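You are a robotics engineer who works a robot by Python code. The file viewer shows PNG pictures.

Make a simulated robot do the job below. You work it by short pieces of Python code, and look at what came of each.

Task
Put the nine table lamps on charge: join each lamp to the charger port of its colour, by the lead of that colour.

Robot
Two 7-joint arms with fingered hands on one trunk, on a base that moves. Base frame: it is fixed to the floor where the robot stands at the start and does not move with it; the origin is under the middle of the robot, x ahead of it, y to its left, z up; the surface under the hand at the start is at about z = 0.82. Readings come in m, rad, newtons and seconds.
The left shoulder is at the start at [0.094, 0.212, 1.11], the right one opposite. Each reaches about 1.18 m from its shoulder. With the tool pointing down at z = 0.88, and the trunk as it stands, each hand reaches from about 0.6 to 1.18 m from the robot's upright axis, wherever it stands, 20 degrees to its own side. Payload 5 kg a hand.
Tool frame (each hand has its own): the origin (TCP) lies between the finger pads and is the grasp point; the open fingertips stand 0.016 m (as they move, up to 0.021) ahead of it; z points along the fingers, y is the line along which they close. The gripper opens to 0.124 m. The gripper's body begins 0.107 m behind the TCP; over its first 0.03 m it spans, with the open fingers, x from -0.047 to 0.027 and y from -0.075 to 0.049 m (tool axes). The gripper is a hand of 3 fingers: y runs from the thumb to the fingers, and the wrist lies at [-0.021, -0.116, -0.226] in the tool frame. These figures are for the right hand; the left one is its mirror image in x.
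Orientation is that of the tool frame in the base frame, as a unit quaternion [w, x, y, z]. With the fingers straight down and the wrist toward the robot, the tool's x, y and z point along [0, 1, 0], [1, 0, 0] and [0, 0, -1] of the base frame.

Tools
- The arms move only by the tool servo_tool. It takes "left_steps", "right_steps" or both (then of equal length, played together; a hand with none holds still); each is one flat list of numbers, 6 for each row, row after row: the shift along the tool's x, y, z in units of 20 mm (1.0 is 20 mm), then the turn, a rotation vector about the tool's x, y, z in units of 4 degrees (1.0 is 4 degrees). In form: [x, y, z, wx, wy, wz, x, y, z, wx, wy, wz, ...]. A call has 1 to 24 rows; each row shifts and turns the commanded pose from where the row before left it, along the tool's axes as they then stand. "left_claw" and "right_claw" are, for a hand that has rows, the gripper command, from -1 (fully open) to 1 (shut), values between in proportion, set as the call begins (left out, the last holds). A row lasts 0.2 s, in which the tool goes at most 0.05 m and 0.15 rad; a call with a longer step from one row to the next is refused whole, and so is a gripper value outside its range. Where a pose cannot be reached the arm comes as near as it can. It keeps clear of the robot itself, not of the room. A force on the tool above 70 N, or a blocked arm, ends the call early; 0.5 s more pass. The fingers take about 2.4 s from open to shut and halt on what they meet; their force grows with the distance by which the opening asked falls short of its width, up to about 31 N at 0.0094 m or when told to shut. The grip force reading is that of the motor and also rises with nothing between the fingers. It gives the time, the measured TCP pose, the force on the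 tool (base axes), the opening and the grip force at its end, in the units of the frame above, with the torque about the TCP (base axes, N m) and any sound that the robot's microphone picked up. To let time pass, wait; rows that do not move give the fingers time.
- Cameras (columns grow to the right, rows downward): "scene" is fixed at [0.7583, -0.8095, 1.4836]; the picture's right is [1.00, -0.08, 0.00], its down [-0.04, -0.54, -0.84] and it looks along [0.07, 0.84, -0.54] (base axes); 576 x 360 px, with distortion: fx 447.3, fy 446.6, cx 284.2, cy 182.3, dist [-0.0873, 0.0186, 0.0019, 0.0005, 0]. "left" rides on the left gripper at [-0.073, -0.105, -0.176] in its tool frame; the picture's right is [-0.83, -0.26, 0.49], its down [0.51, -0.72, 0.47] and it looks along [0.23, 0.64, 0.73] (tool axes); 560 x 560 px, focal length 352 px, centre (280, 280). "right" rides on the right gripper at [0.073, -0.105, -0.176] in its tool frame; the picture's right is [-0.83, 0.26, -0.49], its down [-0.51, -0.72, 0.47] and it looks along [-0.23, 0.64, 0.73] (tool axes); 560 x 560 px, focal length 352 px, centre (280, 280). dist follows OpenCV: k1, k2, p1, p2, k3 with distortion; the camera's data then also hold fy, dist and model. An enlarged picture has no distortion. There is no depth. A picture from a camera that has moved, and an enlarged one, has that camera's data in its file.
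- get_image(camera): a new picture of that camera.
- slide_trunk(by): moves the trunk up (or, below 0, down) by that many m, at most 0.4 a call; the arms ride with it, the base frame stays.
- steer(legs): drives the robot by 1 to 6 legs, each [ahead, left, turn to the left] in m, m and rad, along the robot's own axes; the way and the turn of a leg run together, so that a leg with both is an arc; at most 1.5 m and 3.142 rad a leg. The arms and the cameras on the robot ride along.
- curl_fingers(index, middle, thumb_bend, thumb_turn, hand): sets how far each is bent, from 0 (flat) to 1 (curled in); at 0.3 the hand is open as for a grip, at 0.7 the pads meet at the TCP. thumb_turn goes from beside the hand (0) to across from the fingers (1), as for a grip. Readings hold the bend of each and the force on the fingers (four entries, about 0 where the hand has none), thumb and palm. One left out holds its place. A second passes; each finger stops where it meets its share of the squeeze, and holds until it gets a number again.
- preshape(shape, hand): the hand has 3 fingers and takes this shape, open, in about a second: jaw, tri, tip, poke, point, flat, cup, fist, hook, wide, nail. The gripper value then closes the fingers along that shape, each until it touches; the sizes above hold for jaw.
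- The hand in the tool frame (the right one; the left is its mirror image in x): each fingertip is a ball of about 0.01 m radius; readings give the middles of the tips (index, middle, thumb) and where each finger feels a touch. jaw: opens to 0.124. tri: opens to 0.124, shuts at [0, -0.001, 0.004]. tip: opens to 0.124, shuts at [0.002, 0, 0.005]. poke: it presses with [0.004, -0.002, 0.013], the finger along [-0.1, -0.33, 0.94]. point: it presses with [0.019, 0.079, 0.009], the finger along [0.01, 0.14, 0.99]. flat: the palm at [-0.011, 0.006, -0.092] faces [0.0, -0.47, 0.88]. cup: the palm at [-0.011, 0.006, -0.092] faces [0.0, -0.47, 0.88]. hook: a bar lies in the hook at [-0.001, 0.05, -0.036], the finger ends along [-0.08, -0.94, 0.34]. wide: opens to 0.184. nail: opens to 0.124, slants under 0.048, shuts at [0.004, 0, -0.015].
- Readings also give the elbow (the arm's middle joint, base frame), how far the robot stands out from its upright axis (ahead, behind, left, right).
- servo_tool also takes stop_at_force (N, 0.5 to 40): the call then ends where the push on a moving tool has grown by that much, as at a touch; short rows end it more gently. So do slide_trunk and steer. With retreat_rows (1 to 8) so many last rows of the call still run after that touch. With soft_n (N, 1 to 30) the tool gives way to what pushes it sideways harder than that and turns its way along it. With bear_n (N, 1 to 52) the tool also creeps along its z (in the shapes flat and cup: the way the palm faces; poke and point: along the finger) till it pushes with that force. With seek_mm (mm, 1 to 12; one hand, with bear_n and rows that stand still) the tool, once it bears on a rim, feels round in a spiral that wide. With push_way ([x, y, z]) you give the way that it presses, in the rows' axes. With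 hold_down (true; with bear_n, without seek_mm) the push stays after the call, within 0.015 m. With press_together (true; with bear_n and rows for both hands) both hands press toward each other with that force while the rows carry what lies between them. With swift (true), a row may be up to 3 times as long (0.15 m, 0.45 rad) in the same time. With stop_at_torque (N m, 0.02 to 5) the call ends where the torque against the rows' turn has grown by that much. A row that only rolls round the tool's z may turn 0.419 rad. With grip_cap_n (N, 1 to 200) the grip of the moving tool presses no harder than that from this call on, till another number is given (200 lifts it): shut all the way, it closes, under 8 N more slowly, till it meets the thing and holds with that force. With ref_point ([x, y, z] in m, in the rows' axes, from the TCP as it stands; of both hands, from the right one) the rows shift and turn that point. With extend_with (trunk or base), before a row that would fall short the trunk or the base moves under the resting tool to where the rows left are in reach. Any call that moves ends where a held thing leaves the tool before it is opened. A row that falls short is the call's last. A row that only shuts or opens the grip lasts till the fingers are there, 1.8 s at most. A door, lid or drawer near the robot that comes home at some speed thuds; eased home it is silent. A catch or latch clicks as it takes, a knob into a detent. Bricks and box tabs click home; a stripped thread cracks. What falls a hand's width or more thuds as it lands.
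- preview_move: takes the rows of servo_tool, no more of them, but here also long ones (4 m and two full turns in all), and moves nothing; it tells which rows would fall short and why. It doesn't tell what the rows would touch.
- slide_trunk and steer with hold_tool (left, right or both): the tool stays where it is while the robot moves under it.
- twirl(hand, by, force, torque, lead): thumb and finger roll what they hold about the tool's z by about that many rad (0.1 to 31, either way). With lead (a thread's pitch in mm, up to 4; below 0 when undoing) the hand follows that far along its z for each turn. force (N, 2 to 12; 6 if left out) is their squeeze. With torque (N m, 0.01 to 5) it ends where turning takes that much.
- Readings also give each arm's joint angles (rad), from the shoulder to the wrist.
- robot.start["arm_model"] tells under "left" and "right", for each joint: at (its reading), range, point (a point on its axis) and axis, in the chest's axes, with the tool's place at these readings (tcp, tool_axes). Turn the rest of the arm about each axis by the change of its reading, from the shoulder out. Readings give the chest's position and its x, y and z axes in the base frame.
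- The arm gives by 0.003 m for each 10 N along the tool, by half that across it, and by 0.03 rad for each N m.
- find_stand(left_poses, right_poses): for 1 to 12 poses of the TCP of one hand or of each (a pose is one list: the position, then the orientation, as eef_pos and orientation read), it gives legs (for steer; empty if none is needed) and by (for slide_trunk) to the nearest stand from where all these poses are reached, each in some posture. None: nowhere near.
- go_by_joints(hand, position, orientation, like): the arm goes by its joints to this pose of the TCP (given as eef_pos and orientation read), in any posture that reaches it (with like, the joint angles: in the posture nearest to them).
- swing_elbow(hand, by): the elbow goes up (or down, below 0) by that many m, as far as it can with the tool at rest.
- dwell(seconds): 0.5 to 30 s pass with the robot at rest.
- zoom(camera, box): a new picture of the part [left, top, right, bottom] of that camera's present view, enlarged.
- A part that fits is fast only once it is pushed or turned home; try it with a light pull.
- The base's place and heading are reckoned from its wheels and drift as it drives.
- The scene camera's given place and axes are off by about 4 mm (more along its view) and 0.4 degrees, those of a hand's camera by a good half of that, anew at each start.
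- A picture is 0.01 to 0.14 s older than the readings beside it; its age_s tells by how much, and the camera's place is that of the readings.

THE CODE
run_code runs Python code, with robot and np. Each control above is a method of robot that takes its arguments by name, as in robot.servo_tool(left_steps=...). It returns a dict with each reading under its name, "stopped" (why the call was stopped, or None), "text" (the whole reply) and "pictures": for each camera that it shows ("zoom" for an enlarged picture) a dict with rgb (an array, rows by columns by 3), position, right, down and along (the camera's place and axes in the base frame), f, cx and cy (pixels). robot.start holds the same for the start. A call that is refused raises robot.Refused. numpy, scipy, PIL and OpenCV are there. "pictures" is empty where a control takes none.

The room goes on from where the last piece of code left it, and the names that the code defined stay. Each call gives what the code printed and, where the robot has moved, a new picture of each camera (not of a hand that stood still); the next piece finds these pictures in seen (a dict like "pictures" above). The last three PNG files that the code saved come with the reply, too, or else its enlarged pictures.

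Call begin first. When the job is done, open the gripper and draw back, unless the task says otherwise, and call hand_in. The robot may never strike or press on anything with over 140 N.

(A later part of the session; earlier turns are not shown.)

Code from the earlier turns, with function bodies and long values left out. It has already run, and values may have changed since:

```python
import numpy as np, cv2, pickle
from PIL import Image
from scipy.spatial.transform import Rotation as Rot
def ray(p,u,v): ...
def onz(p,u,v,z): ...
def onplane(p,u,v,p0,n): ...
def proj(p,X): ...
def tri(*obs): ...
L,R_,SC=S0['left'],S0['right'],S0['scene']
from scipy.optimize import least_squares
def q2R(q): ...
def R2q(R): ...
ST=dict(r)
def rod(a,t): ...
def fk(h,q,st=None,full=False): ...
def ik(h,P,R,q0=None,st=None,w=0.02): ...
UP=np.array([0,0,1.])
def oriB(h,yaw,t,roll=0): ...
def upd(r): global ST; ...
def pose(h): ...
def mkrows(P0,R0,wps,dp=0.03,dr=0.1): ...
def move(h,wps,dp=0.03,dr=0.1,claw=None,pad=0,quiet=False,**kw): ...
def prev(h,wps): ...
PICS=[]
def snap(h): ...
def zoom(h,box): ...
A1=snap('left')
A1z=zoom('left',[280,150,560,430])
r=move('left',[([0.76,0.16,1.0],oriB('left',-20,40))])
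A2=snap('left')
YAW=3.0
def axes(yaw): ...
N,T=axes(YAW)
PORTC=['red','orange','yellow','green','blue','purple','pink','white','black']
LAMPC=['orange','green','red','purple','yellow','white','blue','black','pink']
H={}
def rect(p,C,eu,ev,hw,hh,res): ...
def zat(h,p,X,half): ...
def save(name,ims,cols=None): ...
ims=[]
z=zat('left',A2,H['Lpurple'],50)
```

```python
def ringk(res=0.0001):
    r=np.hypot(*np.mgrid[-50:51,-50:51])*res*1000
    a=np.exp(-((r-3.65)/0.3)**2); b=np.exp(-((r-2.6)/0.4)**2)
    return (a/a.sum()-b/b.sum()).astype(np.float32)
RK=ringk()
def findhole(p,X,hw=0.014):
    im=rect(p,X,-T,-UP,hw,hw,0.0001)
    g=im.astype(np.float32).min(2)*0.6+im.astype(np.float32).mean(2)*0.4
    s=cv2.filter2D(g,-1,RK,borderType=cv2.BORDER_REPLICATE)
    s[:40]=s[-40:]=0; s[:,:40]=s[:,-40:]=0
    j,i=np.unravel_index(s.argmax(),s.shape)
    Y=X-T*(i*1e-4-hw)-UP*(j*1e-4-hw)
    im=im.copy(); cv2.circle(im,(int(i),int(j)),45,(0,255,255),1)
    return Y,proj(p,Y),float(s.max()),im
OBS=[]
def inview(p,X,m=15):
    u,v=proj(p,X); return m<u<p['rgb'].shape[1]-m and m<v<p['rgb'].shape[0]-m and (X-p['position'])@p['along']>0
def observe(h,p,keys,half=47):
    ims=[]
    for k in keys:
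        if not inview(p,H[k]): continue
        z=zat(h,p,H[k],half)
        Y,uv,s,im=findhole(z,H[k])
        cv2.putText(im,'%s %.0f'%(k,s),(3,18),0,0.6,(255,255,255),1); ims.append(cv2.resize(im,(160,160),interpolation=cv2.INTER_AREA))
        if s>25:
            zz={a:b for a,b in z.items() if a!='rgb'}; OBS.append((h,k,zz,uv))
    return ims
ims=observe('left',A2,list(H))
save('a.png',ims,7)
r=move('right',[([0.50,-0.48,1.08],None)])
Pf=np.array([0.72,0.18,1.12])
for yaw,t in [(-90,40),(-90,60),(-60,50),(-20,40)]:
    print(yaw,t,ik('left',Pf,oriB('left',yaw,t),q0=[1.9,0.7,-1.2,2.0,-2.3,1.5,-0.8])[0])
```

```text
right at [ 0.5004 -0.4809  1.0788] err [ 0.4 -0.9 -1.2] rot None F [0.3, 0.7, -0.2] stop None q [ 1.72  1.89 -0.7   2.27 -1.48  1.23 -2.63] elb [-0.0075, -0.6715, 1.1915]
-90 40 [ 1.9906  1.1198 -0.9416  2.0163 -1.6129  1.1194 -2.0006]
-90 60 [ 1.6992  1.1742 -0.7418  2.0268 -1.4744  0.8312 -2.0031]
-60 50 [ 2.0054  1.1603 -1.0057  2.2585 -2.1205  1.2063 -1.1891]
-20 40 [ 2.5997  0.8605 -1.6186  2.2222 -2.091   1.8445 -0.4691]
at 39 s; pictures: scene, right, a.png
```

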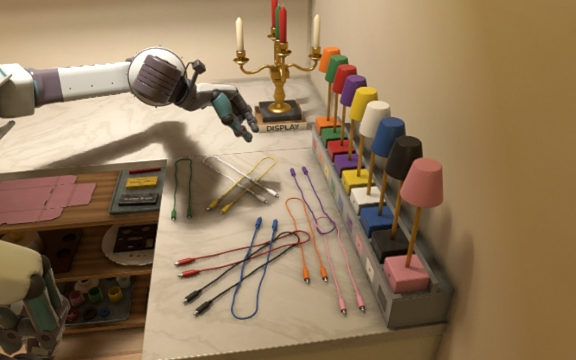

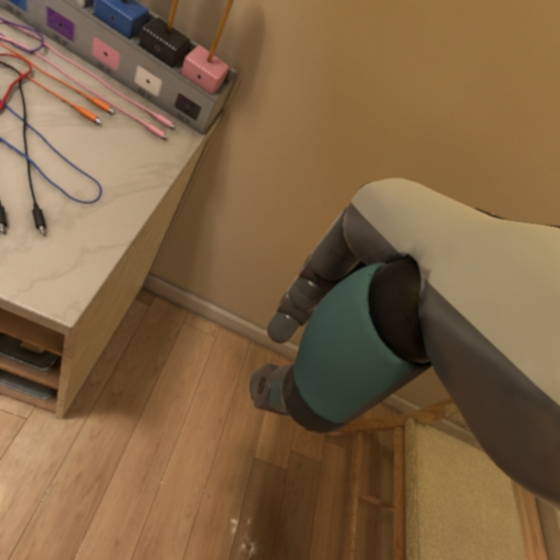

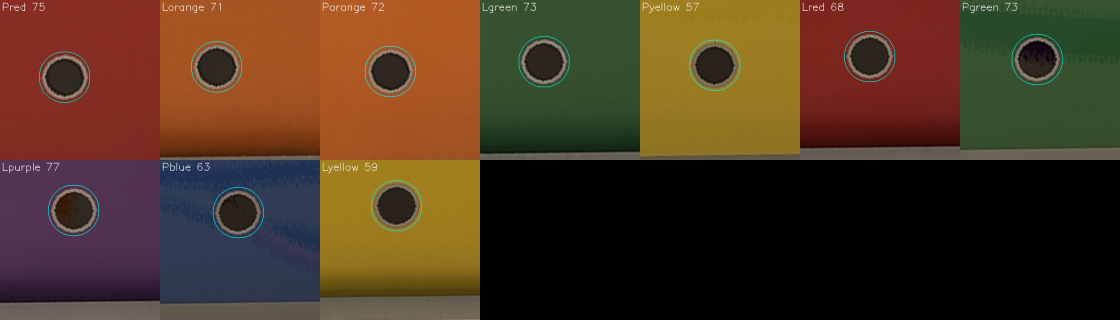

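```python
for q in ([1.8,0.9,-1.0,1.9,1.0,-0.35,1.0],[1.7,1.0,-0.9,2.0,1.0,-0.4,1.3],[1.7,1.0,-0.9,2.0,1.2,-0.5,1.5]):
    P,R,pts=fk('left',q,full=True); print(P,'\n',R,pts[3],pts[5])
    q2=list(q); q2[4]-=np.pi; q2[5]*=-1; q2[6]-=np.pi
    for s in np.linspace(0,1,5):
        P,R=fk('left',np.array(q)*(1-s)+s*np.array(q2)); print('   ',P,R[:,2])
```

```text
[0.8377 0.0539 1.1177] 
 [[ 0.5737  0.7448  0.3405]
 [ 0.595  -0.0934 -0.7983]
 [-0.5628  0.6606 -0.4968]] [0.4003 0.5673 1.0066] [0.6869 0.2575 1.1413]
    [0.8377 0.0539 1.1177] [ 0.3405 -0.7983 -0.4968]
    [0.8887 0.1042 1.1634] [ 0.9658 -0.2194 -0.1375]
    [0.8604 0.1022 1.2438] [ 0.6257 -0.2703  0.7316]
    [0.8016 0.0449 1.221 ] [-0.0034 -0.8975  0.4409]
    [0.8377 0.054  1.1177] [ 0.3408 -0.7983 -0.4966]
[0.8019 0.0947 1.118 ] 
 [[ 0.3992  0.8736  0.278 ]
 [ 0.4885  0.0539 -0.8709]
 [-0.7758  0.4835 -0.4052]] [0.3555 0.5987 0.9973] [0.6466 0.2953 1.137 ]
    [0.8019 0.0947 1.118 ] [ 0.278  -0.8709 -0.4052]
    [0.847  0.1397 1.1551] [ 0.9199 -0.2944 -0.2586]
    [0.8289 0.1442 1.2299] [ 0.7501 -0.2     0.6303]
    [0.7742 0.0911 1.2189] [ 0.0904 -0.8227  0.561 ]
    [0.8019 0.0947 1.1181] [ 0.2783 -0.8709 -0.4051]
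[0.79   0.0874 1.1062] 
 [[ 0.1001  0.985   0.1399]
 [ 0.3116  0.1024 -0.9446]
 [-0.9448  0.1382 -0.2968]] [0.3555 0.5987 0.9973] [0.6466 0.2953 1.137 ]
    [0.79   0.0874 1.1062] [ 0.1399 -0.9446 -0.2968]
    [0.839  0.1289 1.1392] [ 0.7936 -0.4433 -0.4166]
    [0.8336 0.1399 1.2118] [ 0.8833 -0.1801  0.4327]
    [0.7782 0.0916 1.2138] [ 0.2104 -0.7234  0.6574]
    [0.79   0.0875 1.1062] [ 0.1402 -0.9446 -0.2967]
at 39 s; pictures: none, as the robot has not moved
```

```python
q=[1.65,1.12,-0.8,2.15,1.0,-0.4,1.3]
P,R,pts=fk('left',q,full=True); print(P,pts[3],pts[5])
r=move('left',[([0.74,0.14,1.08],None),(P,R)])
qn=np.array(ST['left_joint angles']); q2=qn.copy(); q2[4]-=np.pi; q2[5]*=-1; q2[6]-=np.pi
print(q2)
pp=np.array([fk('left',qn*(1-s)+s*q2)[0] for s in np.linspace(0,1,9)]); print(pp.min(0),pp.max(0))
if pp[:,0].max()<0.85 and pp[:,2].min()>1.0:
    r=upd(robot.go_by_joints(hand='left',position=[float(x) for x in P],orientation=R2q(R),like=[float(x) for x in q2]))
    print(r['text'][:900])
```

```text
[0.7366 0.1167 1.1521] [0.3075 0.6307 1.0124] [0.5823 0.3186 1.1651]
left at [0.7365 0.1147 1.1525] err [-0.0505 -1.9846  0.3825] rot [-0.1  0.1 -0.1] F [-0.8, -0.8, 0.9] stop None q [ 2.14  1.22 -1.4   2.15  0.56 -0.23  1.86] elb [0.2928, 0.6463, 1.1123]
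[ 2.138   1.216  -1.403   2.149  -2.5776  0.229  -1.2796]
[0.7198 0.1037 1.1468] [0.7733 0.1497 1.2234]
t: 48.7
left_eef_pos: [0.7366, 0.1157, 1.1517]
left_orientation: [0.521, 0.681, 0.492, -0.152]
left_wrist_force: [0.3, -0.5, -0.6]
left_wrist_torque: [-0.03, -0.01, -0.01]
left_opening: 0.0255
left_finger_force: 0.1
left_shape: tip
left_bend: [0.61, 0.93, 0.62, 1.0]
left_finger forces: [0.0, 0.0, 0.1, 0.0, 0.0, 0.1]
left_fingertips: [[-0.0019, 0.0205, 0.0046], [0.0131, -0.0039, -0.057], [0.0003, -0.0235, 0.0034]]
left_joint angles: [2.112, 1.216, -1.372, 2.149, -2.545, 0.229, -1.319]
left_elbow: [0.2917, 0.6495, 1.1071]
right_eef_pos: [0.5007, -0.4806, 1.0793]
right_orientation: [0.0, 0.707, 0.707, 0.0]
right_wrist_force: [-0.4, -0.1, -0.4]
right_wrist_torque: [-0.01, 0.04, 0.0]
right_opening: 0.0196
right_finger_force: 0.1
right_shape: tip
right_bend: [0.63, 0.93, 0.64, 1.0]
right_finger forces: [0.0, 0.0, 0.0, 0.1, 0.1, 0.0]
right_fingertips: [[0.0022, 0.0194, 0.0048], [-0.0139, -0.004
at 49 s; pictures: scene, left
```

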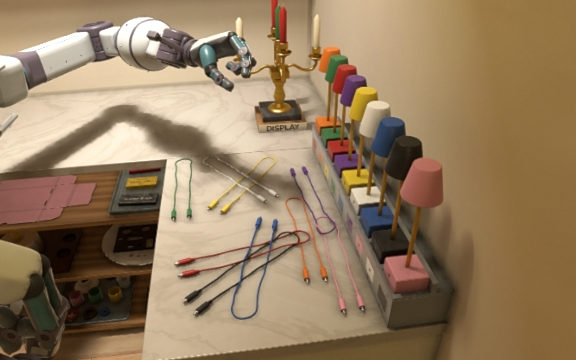

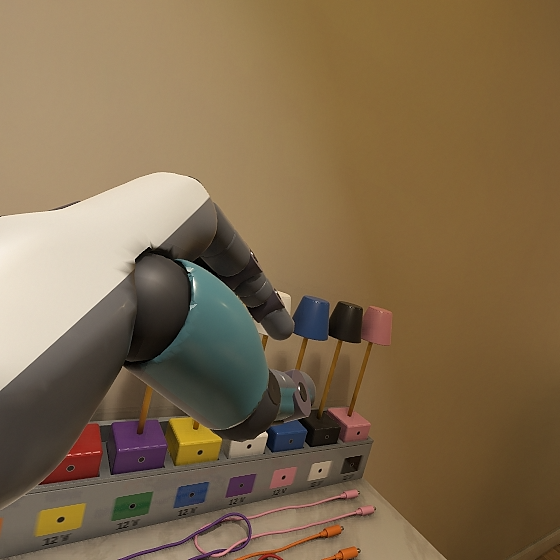

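```python
ims=[]
for P,yaw,t in [([0.80,0.0,1.0],-65,40),([0.84,-0.08,0.95],-25,40),([0.85,0.08,0.93],0,40),([0.86,0.25,0.93],3,40)]:
    r=move('left',[(P,oriB('left',yaw,t))],pad=2)
    if r['stopped']: break
    p=snap('left'); ims+=observe('left',p,list(H))
    save('v%d.png'%len(PICS),p['rgb'])
save('a.png',ims,9)
```

```text
left at [0.8006 0.0003 0.9997] err [ 0.6  0.3 -0.3] rot [ 0.1  0.2 -0.4] F [-1.0, -0.6, 0.4] stop None q [ 2.17  0.74 -1.46  2.03 -2.33  1.21 -1.07] elb [0.4699, 0.5109, 1.1119]
left at [ 0.8379 -0.078   0.9499] err [-2.1  2.  -0.1] rot [-0.2 -0.2  0.4] F [0.3, 0.0, -0.4] stop None q [ 2.24  0.3  -1.66  1.76 -2.4   1.78 -0.35] elb [0.557, 0.3151, 1.1431]
left at [0.8512 0.0788 0.9309] err [ 1.2 -1.2  0.9] rot [ 0.1  0.1 -0.3] F [-0.3, 0.3, 0.6] stop None q [ 2.45  0.38 -1.95  1.75 -2.11  1.8  -0.01] elb [0.5362, 0.3607, 1.2181]
left at [0.86   0.2496 0.9322] err [ 0.  -0.4  2.2] rot [ 0.   0.  -0.1] F [0.0, 0.6, 0.0] stop None q [ 2.51  0.67 -2.03  1.84 -2.19  1.7  -0.12] elb [0.4741, 0.4822, 1.2167]
at 57 s; pictures: scene, left, v5.png, v6.png, a.png
```

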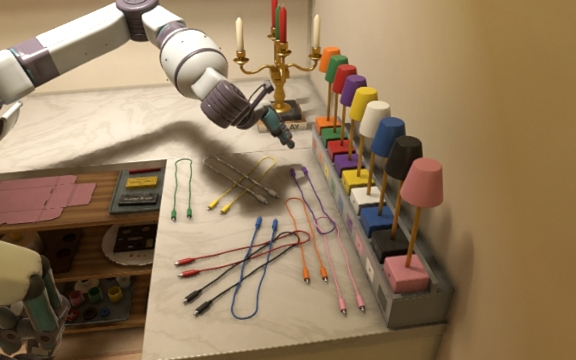

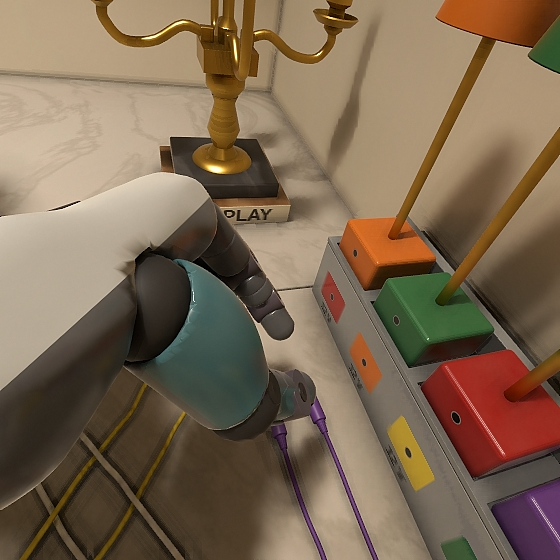

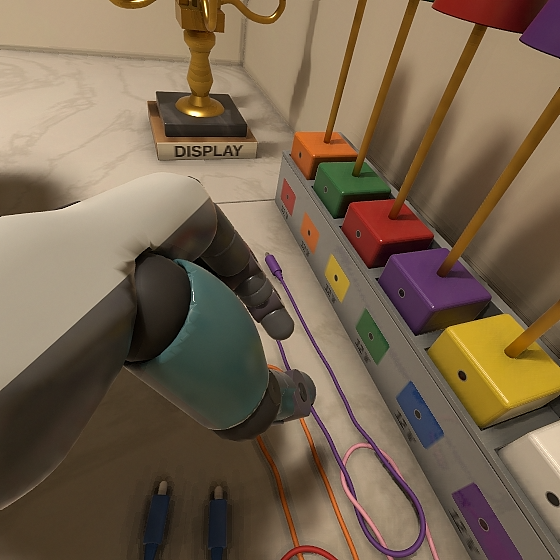

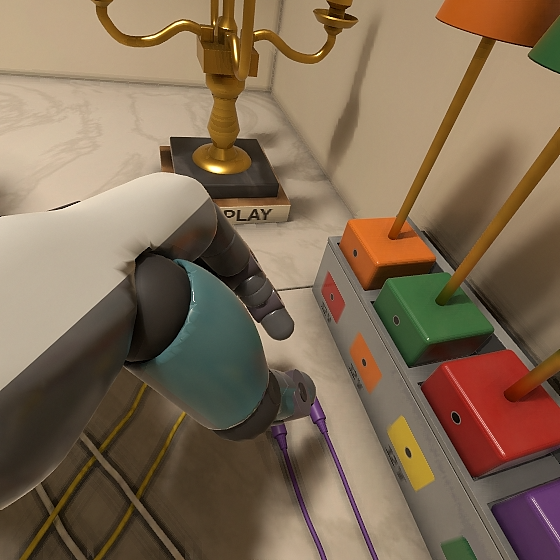

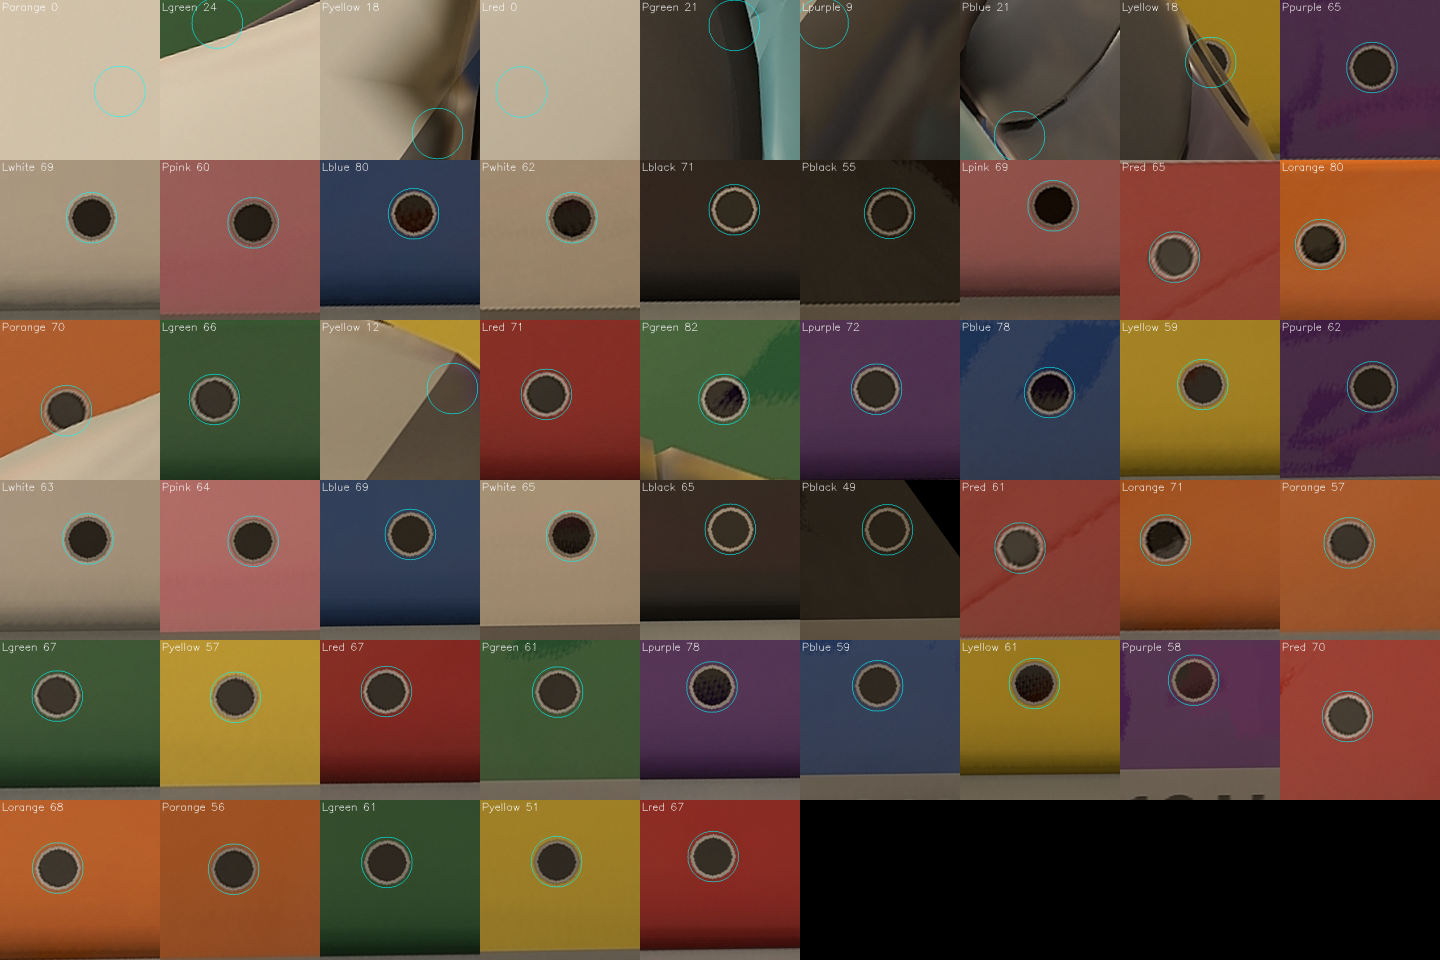

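```python
def camR(p): return np.c_[p['right'],p['down'],p['along']]
for p in PICS:
    P,R=p['tcp']; print(R.T@(p['position']-P), (R.T@camR(p))[:,2])
HE={'left':np.zeros(6),'right':np.zeros(6)}   # correction in the camera's own axes
def corr(p,he,dv=None):
    Rc=camR(p); u,s,vt=np.linalg.svd(Rc); Rc=u@vt
    pos=p['position']+Rc@he[:3]; Rn=Rc@Rot.from_rotvec(he[3:]).as_matrix()
    if dv is not None:
        Q=Rot.from_rotvec(dv[3:]).as_matrix(); c=p['tcp'][0]
        pos=c+Q@(pos-c)+dv[:3]; Rn=Q@Rn
    q=dict(p); q.update(position=pos,right=Rn[:,0],down=Rn[:,1],along=Rn[:,2]); return q
KEYS=['P'+c for c in PORTC]+['L'+c for c in LAMPC]
def rackH(g,dl=None):
    n,t=axes(g[3]); o={}
    for i in range(9):
        o['P'+PORTC[i]]=g[:3]+t*g[4]*(4-i)
        o['L'+LAMPC[i]]=g[:3]+t*g[4]*(4-i)+n*g[5]+UP*g[6]+(0 if dl is None else n*dl[i,0]+t*dl[i,1])
    return o
def bundle(obs):
    vid={}
    for h,k,z,uv in obs: vid.setdefault(tuple(z['position']),len(vid))
    nv=len(vid)
    x0=np.r_[0.9672,0.0463,0.858,3.0,0.0756,0.007,0.056,np.zeros(18),np.zeros(12),np.zeros(6*nv)]
    def f(x):
        Hh=rackH(x[:7],x[7:25].reshape(9,2)); he={'left':x[25:31],'right':x[31:37]}; dv=x[37:].reshape(nv,6)
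        e=[]
        for h,k,z,uv in obs:
            c=corr(z,he[h],dv[vid[tuple(z['position'])]])
            e.append((proj(c,Hh[k])-uv)/z['f']*np.linalg.norm(Hh[k]-c['position'])/0.00012)
        s6=np.r_[[0.0025]*3,[0.0045]*3]
        return np.r_[np.concatenate(e),x[7:25]/0.0006,he['left']/s6,he['right']/s6,(dv/np.r_[[0.0004]*3,[0.0015]*3]).ravel()]
    s=least_squares(f,x0,loss='soft_l1',x_scale=np.r_[[1e-3]*3,0.1,[1e-3]*(len(x0)-4)])
    e=f(s.x)[:2*len(obs)]
    cov=np.linalg.inv(s.jac.T@s.jac); sd=np.sqrt(np.diag(cov))
    print('rms',e.std()*0.12,'mm max',np.abs(e).max()*0.12); print('rack',s.x[:7],sd[:7]); print('dl',s.x[7:25].reshape(9,2).T*1000)
    print('he',s.x[25:37]*1000,sd[25:37]*1000); print(s.x[37:].reshape(nv,6)*1000)
    return s.x
X=bundle(OBS)
```

```text
[-0.0733 -0.1035 -0.1766] [0.2317 0.6394 0.7331]
[-0.0711 -0.1035 -0.1769] [0.2287 0.64   0.7335]
[-0.0729 -0.1045 -0.176 ] [0.2313 0.6407 0.7322]
[-0.0733 -0.1051 -0.1758] [0.2326 0.6387 0.7334]
[-0.0726 -0.1038 -0.1758] [0.2312 0.6414 0.7315]
[-0.0734 -0.1049 -0.1753] [0.2326 0.6389 0.7333]
rms 0.031232944638989374 mm max 0.1371240260882792
rack [0.9672 0.047  0.8572 3.3324 0.0763 0.0062 0.0592] [0.0009 0.0009 0.0028 0.1187 0.0002 0.0003 0.0002]
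dl [[-0.0224 -0.0361 -0.0222  0.0834 -0.0541  0.0649  0.0131  0.0218 -0.0475]
 [ 0.0732  0.0985  0.0637  0.0975  0.0187  0.0061 -0.0001  0.0116  0.0595]]
he [-1.809   0.3149 -0.5993  1.0562 -0.4551  4.1963 -0.      0.      0.     -0.     -0.     -0.    ] [0.9816 1.8586 1.9342 1.6291 1.9063 1.8654 2.5    2.5    2.5    4.5    4.5    4.5   ]
[[ 0.1138 -0.3215 -0.1724  1.5844  0.5629 -0.2245]
 [-0.0417  0.1194 -0.0913 -0.3786  0.6197  0.9602]
 [ 0.169   0.1192  0.7632  0.7138 -1.0354 -0.0741]
 [-0.5117 -0.7205 -0.4511 -2.2684  0.6946 -0.7561]
 [ 0.0939  1.0042  0.2194  0.4157 -0.876  -0.0518]]
at 57 s; pictures: none, as the robot has not moved
```

```python
def bundle2(obs):
    x0=np.r_[0.9672,0.0463,0.858,3.0,0.0756,0.007,0.056,np.zeros(12)]
    def f(x):
        Hh=rackH(x[:7]); he={'left':x[7:13],'right':x[13:19]}
        e=[]
        for h,k,z,uv in obs:
            c=corr(z,he[h])
            e.append((proj(c,Hh[k])-uv)/z['f']*np.linalg.norm(Hh[k]-c['position'])/0.00012)
        s6=np.r_[[0.0025]*3,[0.0045]*3]
        return np.r_[np.concatenate(e),he['left']/s6,he['right']/s6]
    s=least_squares(f,x0,x_scale=np.r_[[1e-3]*3,0.1,[1e-3]*(len(x0)-4)])
    e=f(s.x)[:2*len(obs)]
    cov=np.linalg.inv(s.jac.T@s.jac); sd=np.sqrt(np.diag(cov))
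    print('rms',e.std()*0.12,'mm max',np.abs(e).max()*0.12); print('rack',s.x[:7],sd[:7]); print('he',s.x[7:]*1000,sd[7:]*1000)
    return s.x
X2=bundle2(OBS)
for p in PICS[-2:]:
    print(p['position'],p['tcp'][0])
a=robot.get_image(camera='left'); print(a.keys(), a['pictures']['left']['position'])
for i in range(3):
    r=upd(robot.dwell(seconds=0.5)); a=robot.get_image(camera='left')['pictures']['left']
    print(r['left_eef_pos'],r['left_orientation'],r['left_joint angles'],a['position'],a['along'],fk('left',r['left_joint angles'])[0])
```

```text
rms 0.6235388560936537 mm max 1.6087808422518604
rack [0.9665 0.0476 0.8676 3.2321 0.0763 0.0064 0.0592] [0.0001 0.0001 0.0022 0.014  0.     0.0001 0.0001]
he [-0.0711 -8.5026 -8.2389 -1.9681 -2.3606  8.4786  0.      0.      0.      0.      0.      0.    ] [0.3447 1.4742 1.5319 0.3096 0.3494 0.1692 2.5    2.5    2.5    4.5    4.5    4.5   ]
[ 0.7936 -0.025   1.1122] [0.8512 0.0788 0.9309]
[0.809  0.1419 1.1136] [0.86   0.2496 0.9322]
dict_keys(['stopped', 'text', 'taken', 'pictures']) [0.809  0.1419 1.1136]
[0.861, 0.2488, 0.9317] [0.342, -0.024, 0.94, 0.009] [2.51, 0.667, -2.033, 1.836, -2.194, 1.696, -0.117] [0.809  0.1426 1.1135] [ 0.2601  0.6539 -0.7105] [0.8597 0.2497 0.9322]
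[0.861, 0.2489, 0.9317] [0.342, -0.024, 0.94, 0.009] [2.51, 0.667, -2.033, 1.836, -2.194, 1.696, -0.117] [0.8089 0.1427 1.1135] [ 0.2602  0.6538 -0.7105] [0.8597 0.2499 0.9322]
[0.861, 0.249, 0.9317] [0.342, -0.024, 0.94, 0.009] [2.51, 0.667, -2.033, 1.836, -2.194, 1.696, -0.117] [0.8089 0.1428 1.1135] [ 0.2602  0.6538 -0.7106] [0.8597 0.2499 0.9322]
at 59 s; pictures: scene
```

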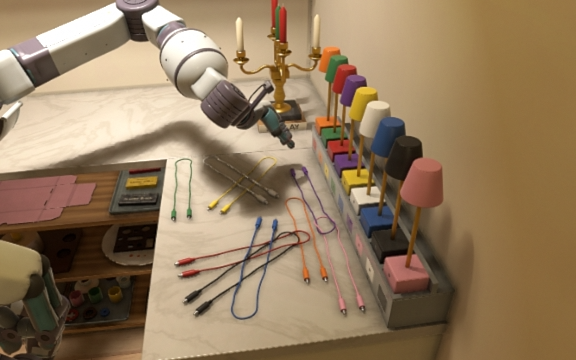

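```python
ims=[]
for P,yaw,t,roll in [([0.82,0.17,0.97],-30,65,0),([0.80,0.05,0.98],-45,10,0),([0.78,-0.05,0.95],-90,35,0)]:
    r=move('left',[(P,oriB('left',yaw,t,roll))],pad=2)
    if r['stopped']: break
    p=snap('left'); ims+=observe('left',p,list(H))
    save('v%d.png'%len(PICS),p['rgb'])
X=bundle(OBS)
```

```text
left at [0.8195 0.1714 0.9695] err [-0.5  1.4 -0.5] rot [-0.1 -0.   0.2] F [0.1, 0.4, -0.4] stop None q [ 2.5   0.88 -2.11  2.18 -2.86  1.33  0.02] elb [0.4138, 0.5627, 1.1953]
left at [0.7996 0.0491 0.9796] err [-0.4 -0.9 -0.4] rot [-0.2  0.1  0. ] F [0.1, -0.6, -0.2] stop None q [ 2.68  0.47 -2.    1.82 -1.83  1.46 -0.96] elb [0.4896, 0.3959, 1.3049]
left at [ 0.7782 -0.0504  0.9495] err [-1.8 -0.4 -0.5] rot [ 0.3 -0.4  0.3] F [-0.6, 0.2, 0.4] stop None q [ 2.48  0.68 -1.91  1.94 -2.09  0.7  -1.34] elb [0.4741, 0.4863, 1.211]
rms 0.03334281206566667 mm max 0.16135273509386105
rack [0.9674 0.048  0.8554 3.4389 0.0762 0.0061 0.0592] [0.0007 0.0006 0.0015 0.1032 0.0002 0.0002 0.0002]
dl [[-0.0063 -0.0177  0.007   0.0793 -0.0452  0.0374  0.0012 -0.0127 -0.0425]
 [ 0.0267  0.0669  0.0385  0.0274 -0.0132 -0.0112  0.0041  0.0255  0.041 ]]
he [-2.2414  1.5341  1.4017  2.0847 -1.1225  2.3124 -0.     -0.     -0.     -0.     -0.     -0.    ] [0.6265 1.0925 1.3886 1.2696 1.511  1.5133 2.5    2.5    2.5    4.5    4.5    4.5   ]
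[[ 0.0031 -0.5193 -0.2174  1.6549  1.0041 -0.2104]
 [-0.2536  0.5087 -0.155   0.3821  0.6194  0.8867]
 [ 0.3828  0.4038  0.7424  0.7991 -1.0663 -0.1842]
 [-0.2985 -0.6481 -0.4143 -2.5914  0.745  -0.7974]
 [ 0.035   0.9156  0.2612  0.2163 -0.7524  0.0544]
 [ 1.0936  0.2747 -0.1675 -0.9237 -0.0302  0.7929]
 [-0.6031 -1.4057  0.029  -0.1999 -0.1067 -0.4683]
 [ 0.0995 -0.1613  0.1988 -0.5846 -0.1654 -0.323 ]]
at 66 s; pictures: scene, left, v7.png, v8.png, v9.png
```

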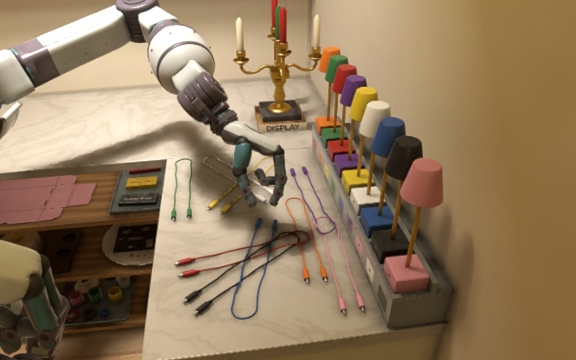

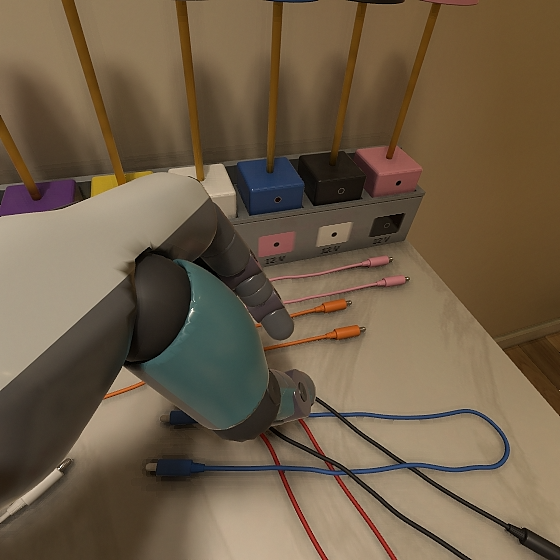

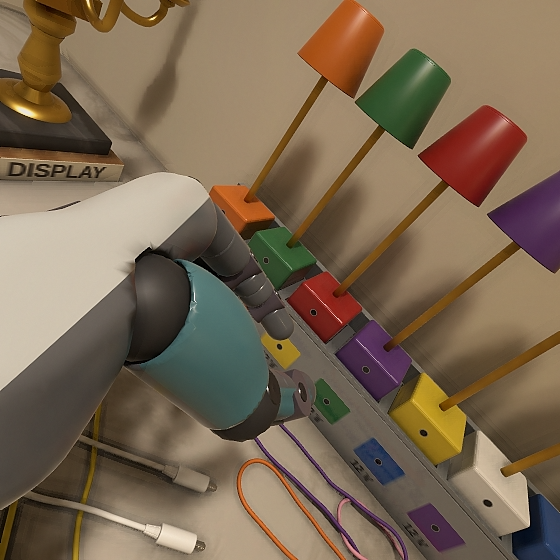

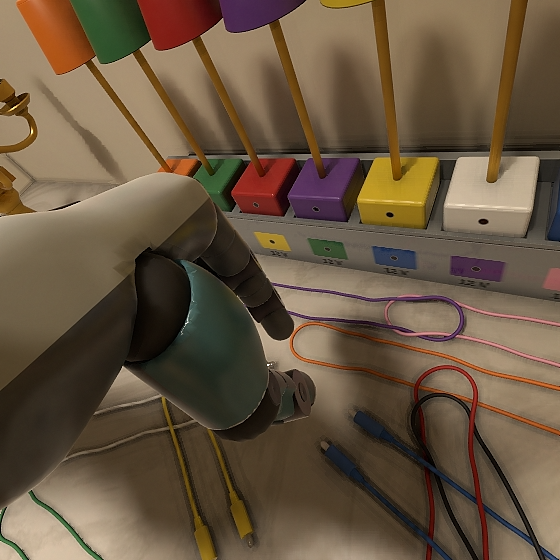

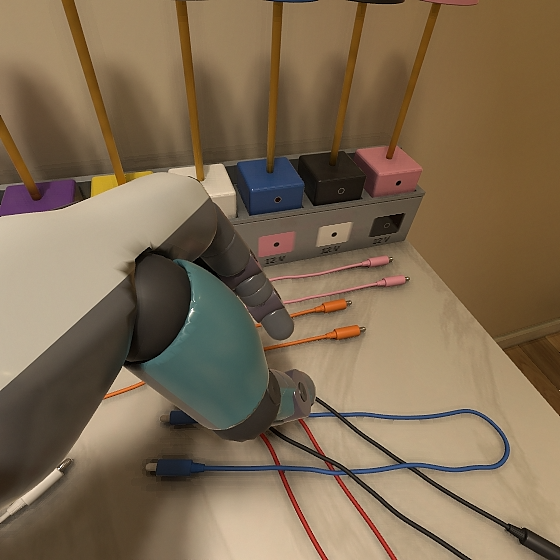

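```python
HE['left']=X[25:31].copy(); G=X[:7].copy(); H=rackH(G); YAW=G[3]; N,T=axes(YAW)
def C(p,h=None): return corr(p,HE[h or p['cam']])
EX=np.array([1.,0,0]);EY=np.array([0,1.,0])
def topmap(p,cx,cy,hx,hy,res,z=0.8245,grid=0.05):
    # picture: up = +x, right = -y
    im=rect(p,np.array([cx,cy,z]),-EY,-EX,hy,hx,res).copy()
    if grid:
        ov=im.copy()
        for x in np.arange(np.ceil((cx-hx)/grid)*grid,cx+hx,grid):
            j=int(round((cx+hx-x)/res)); cv2.line(ov,(0,j),(im.shape[1],j),(0,255,255),1); cv2.putText(im,'%.2f'%x,(0,j-2),0,0.4,(0,255,255),1);cv2.putText(ov,'%.2f'%x,(0,j-2),0,0.4,(0,255,255),1)
        for y in np.arange(np.ceil((cy-hy)/grid)*grid,cy+hy,grid):
            i=int(round((cy+hy-y)/res)); cv2.line(ov,(i,0),(i,im.shape[0]),(0,255,255),1); cv2.putText(im,'%.2f'%y,(i+2,10),0,0.4,(0,255,255),1);cv2.putText(ov,'%.2f'%y,(i+2,10),0,0.4,(0,255,255),1)
        im=cv2.addWeighted(im,0.75,ov,0.25,0)
    return im
def scenemap(name='map.png'):
    z=zoom('scene',[130,120,450,350])
    save(name,topmap(z,0.76,0.04,0.28,0.40,0.0008))
scenemap()
p=PICS[-1]
z=zat('left',p,np.array([0.86,-0.16,0.825]),50); Zor=z
z2=zat('left',p,np.array([0.77,0.03,0.825]),50)
save('b.png',[z['rgb'],z2['rgb']])
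# rack's bottom edge on the face plane
z3=zat('left',p,H['Pwhite'],60)
im=rect(C(z3),H['Pwhite'],-T,-UP,0.04,0.05,0.0002); save('c.png',im)
```

```text
at 66 s; pictures: map.png, b.png, c.png
```

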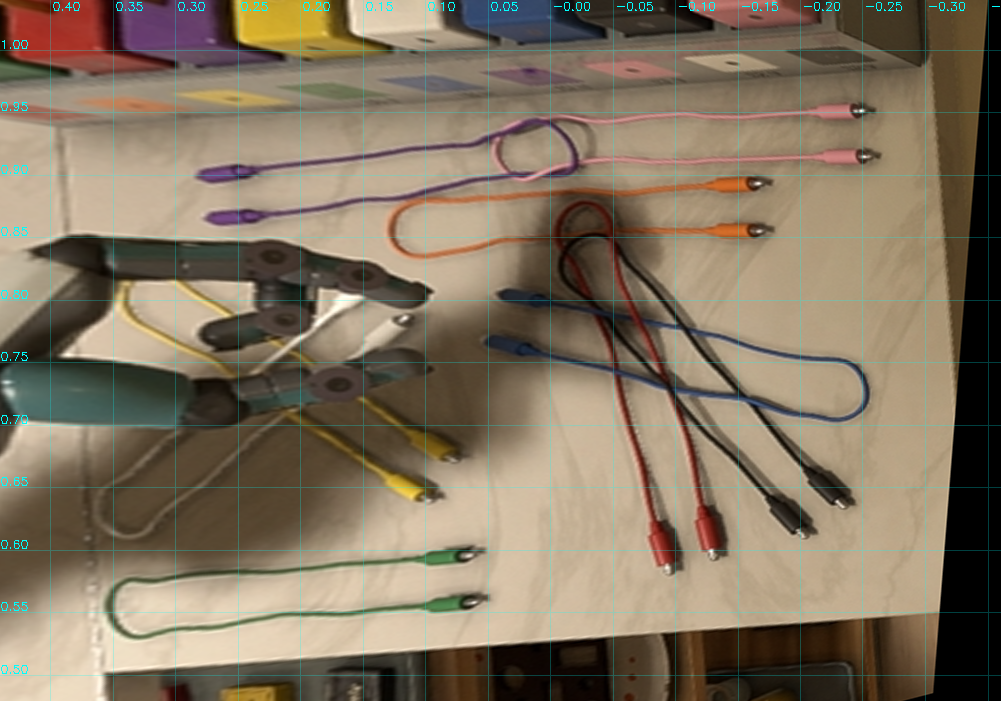

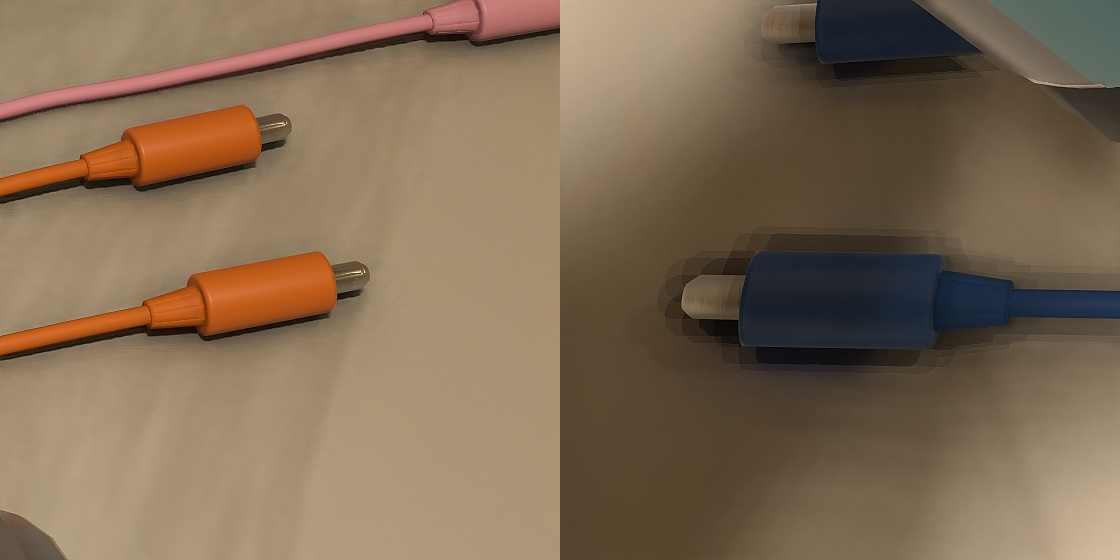

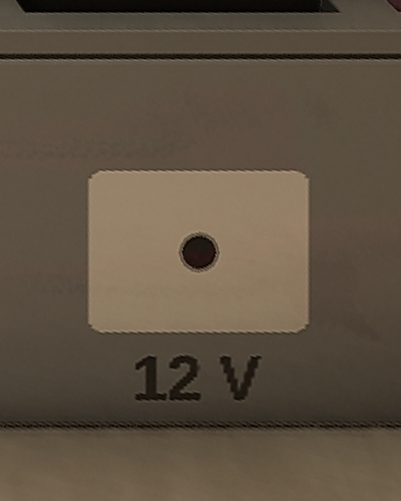

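```python
ZT=0.8203
Xb=onz(C(z2),280,300,ZT+0.0065); print(Xb, C(z2)['position'])
a=onz(C(z2),122,298,ZT+0.0065); b=onz(C(z2),450,302,ZT+0.0065); print(a,b,np.linalg.norm(a-b))
d=(a-b)/np.linalg.norm(a-b); v=Xb-C(z2)['position']; e=np.cross(d,v); e/=np.linalg.norm(e)
im=rect(C(z2),Xb,d,e,0.035,0.012,0.00007).copy()
for k in range(-35,36,5):
    i=int(round((k+35)/0.07)); cv2.line(im,(i,0),(i,20),(0,255,255),1); cv2.putText(im,str(k),(i+2,32),0,0.4,(0,255,255),1)
for k in range(-10,11,2):
    j=int(round((k+12)/0.07)); cv2.line(im,(0,j),(20,j),(0,255,255),1); cv2.putText(im,str(k),(22,j+4),0,0.4,(0,255,255),1)
save('a.png',np.clip(im*1.8,0,255).astype(np.uint8))
```

```text
[0.7674 0.0326 0.8268] [ 0.6728 -0.0075  1.1328]
[0.773  0.0535 0.8268] [0.7614 0.0098 0.8268] 0.04526903411783926
at 66 s; pictures: a.png
```

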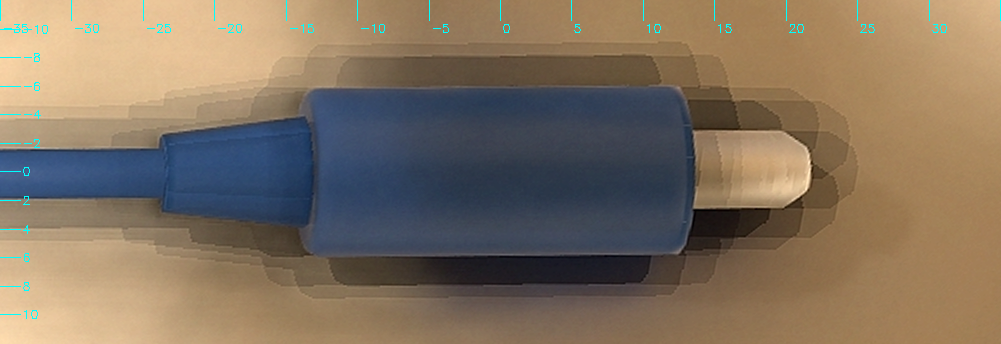

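```python
PARK={'left':([0.50,0.42,1.08],oriB('left',-90,20)),'right':([0.50,-0.48,1.08],oriB('right',90,20))}
r=move('left',[([0.72,0.05,1.06],None),PARK['left']],dp=0.04)
ims=[]
r=move('right',[([0.66,-0.25,1.08],oriB('right',80,30))],dp=0.04)
for P,yaw,t in [([0.80,-0.10,0.97],50,15),([0.84,-0.12,0.94],10,40),([0.82,0.0,0.97],35,60),([0.85,0.1,0.94],20,35)]:
    r=move('right',[(P,oriB('right',yaw,t))],pad=2)
    if r['stopped']: break
    p=snap('right'); ims+=observe('right',p,list(H))
save('a.png',ims,10)
```

```text
left at [0.506  0.4221 1.0796] err [ 6.   2.1 -0.4] rot [-0.   0.3 -0.2] F [-0.1, -0.4, 0.4] stop None q [ 2.6   1.79 -1.47  2.25 -1.36  1.3  -2.51] elb [0.0304, 0.6878, 1.0831]
right at [ 0.6601 -0.2495  1.0815] err [0.1 0.5 1.5] rot [-0.1 -0.   0.1] F [0.0, 0.4, -0.4] stop None q [ 1.71  1.22 -0.63  2.21 -1.79  1.35 -1.89] elb [0.2695, -0.6534, 1.0553]
right at [ 0.7993 -0.1     0.9703] err [-0.7  0.   0.3] rot [ 0.2  0.  -0.4] F [-0.1, 0.7, -0.1] stop None q [ 2.04  0.66 -1.23  1.93 -2.3   1.81 -1.29] elb [0.4912, -0.4818, 1.0639]
right at [ 0.8396 -0.1204  0.9407] err [-0.4 -0.4  0.7] rot [-0.1 -0.2  0.3] F [-0.3, -0.6, -0.8] stop None q [ 2.3   0.59 -1.76  1.9  -2.35  1.8  -0.25] elb [0.5102, -0.4453, 1.1561]
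right at [ 0.8221 -0.0003  0.9695] err [ 2.1 -0.3 -0.5] rot [ 0.2  0.5 -0.2] F [0.5, 0.5, 0.1] stop None q [ 2.29  0.6  -1.79  2.08 -2.73  1.5  -0.16] elb [0.512, -0.4498, 1.1475]
right at [0.8473 0.0997 0.9365] err [-2.7 -0.3 -3.5] rot [-0.1 -0.4  0. ] F [0.0, 0.7, -0.7] stop None q [ 2.31  0.2  -1.71  1.63 -2.25  1.8  -0.33] elb [0.5665, -0.2708, 1.1594]
at 81 s; pictures: scene, right, left, a.png
```

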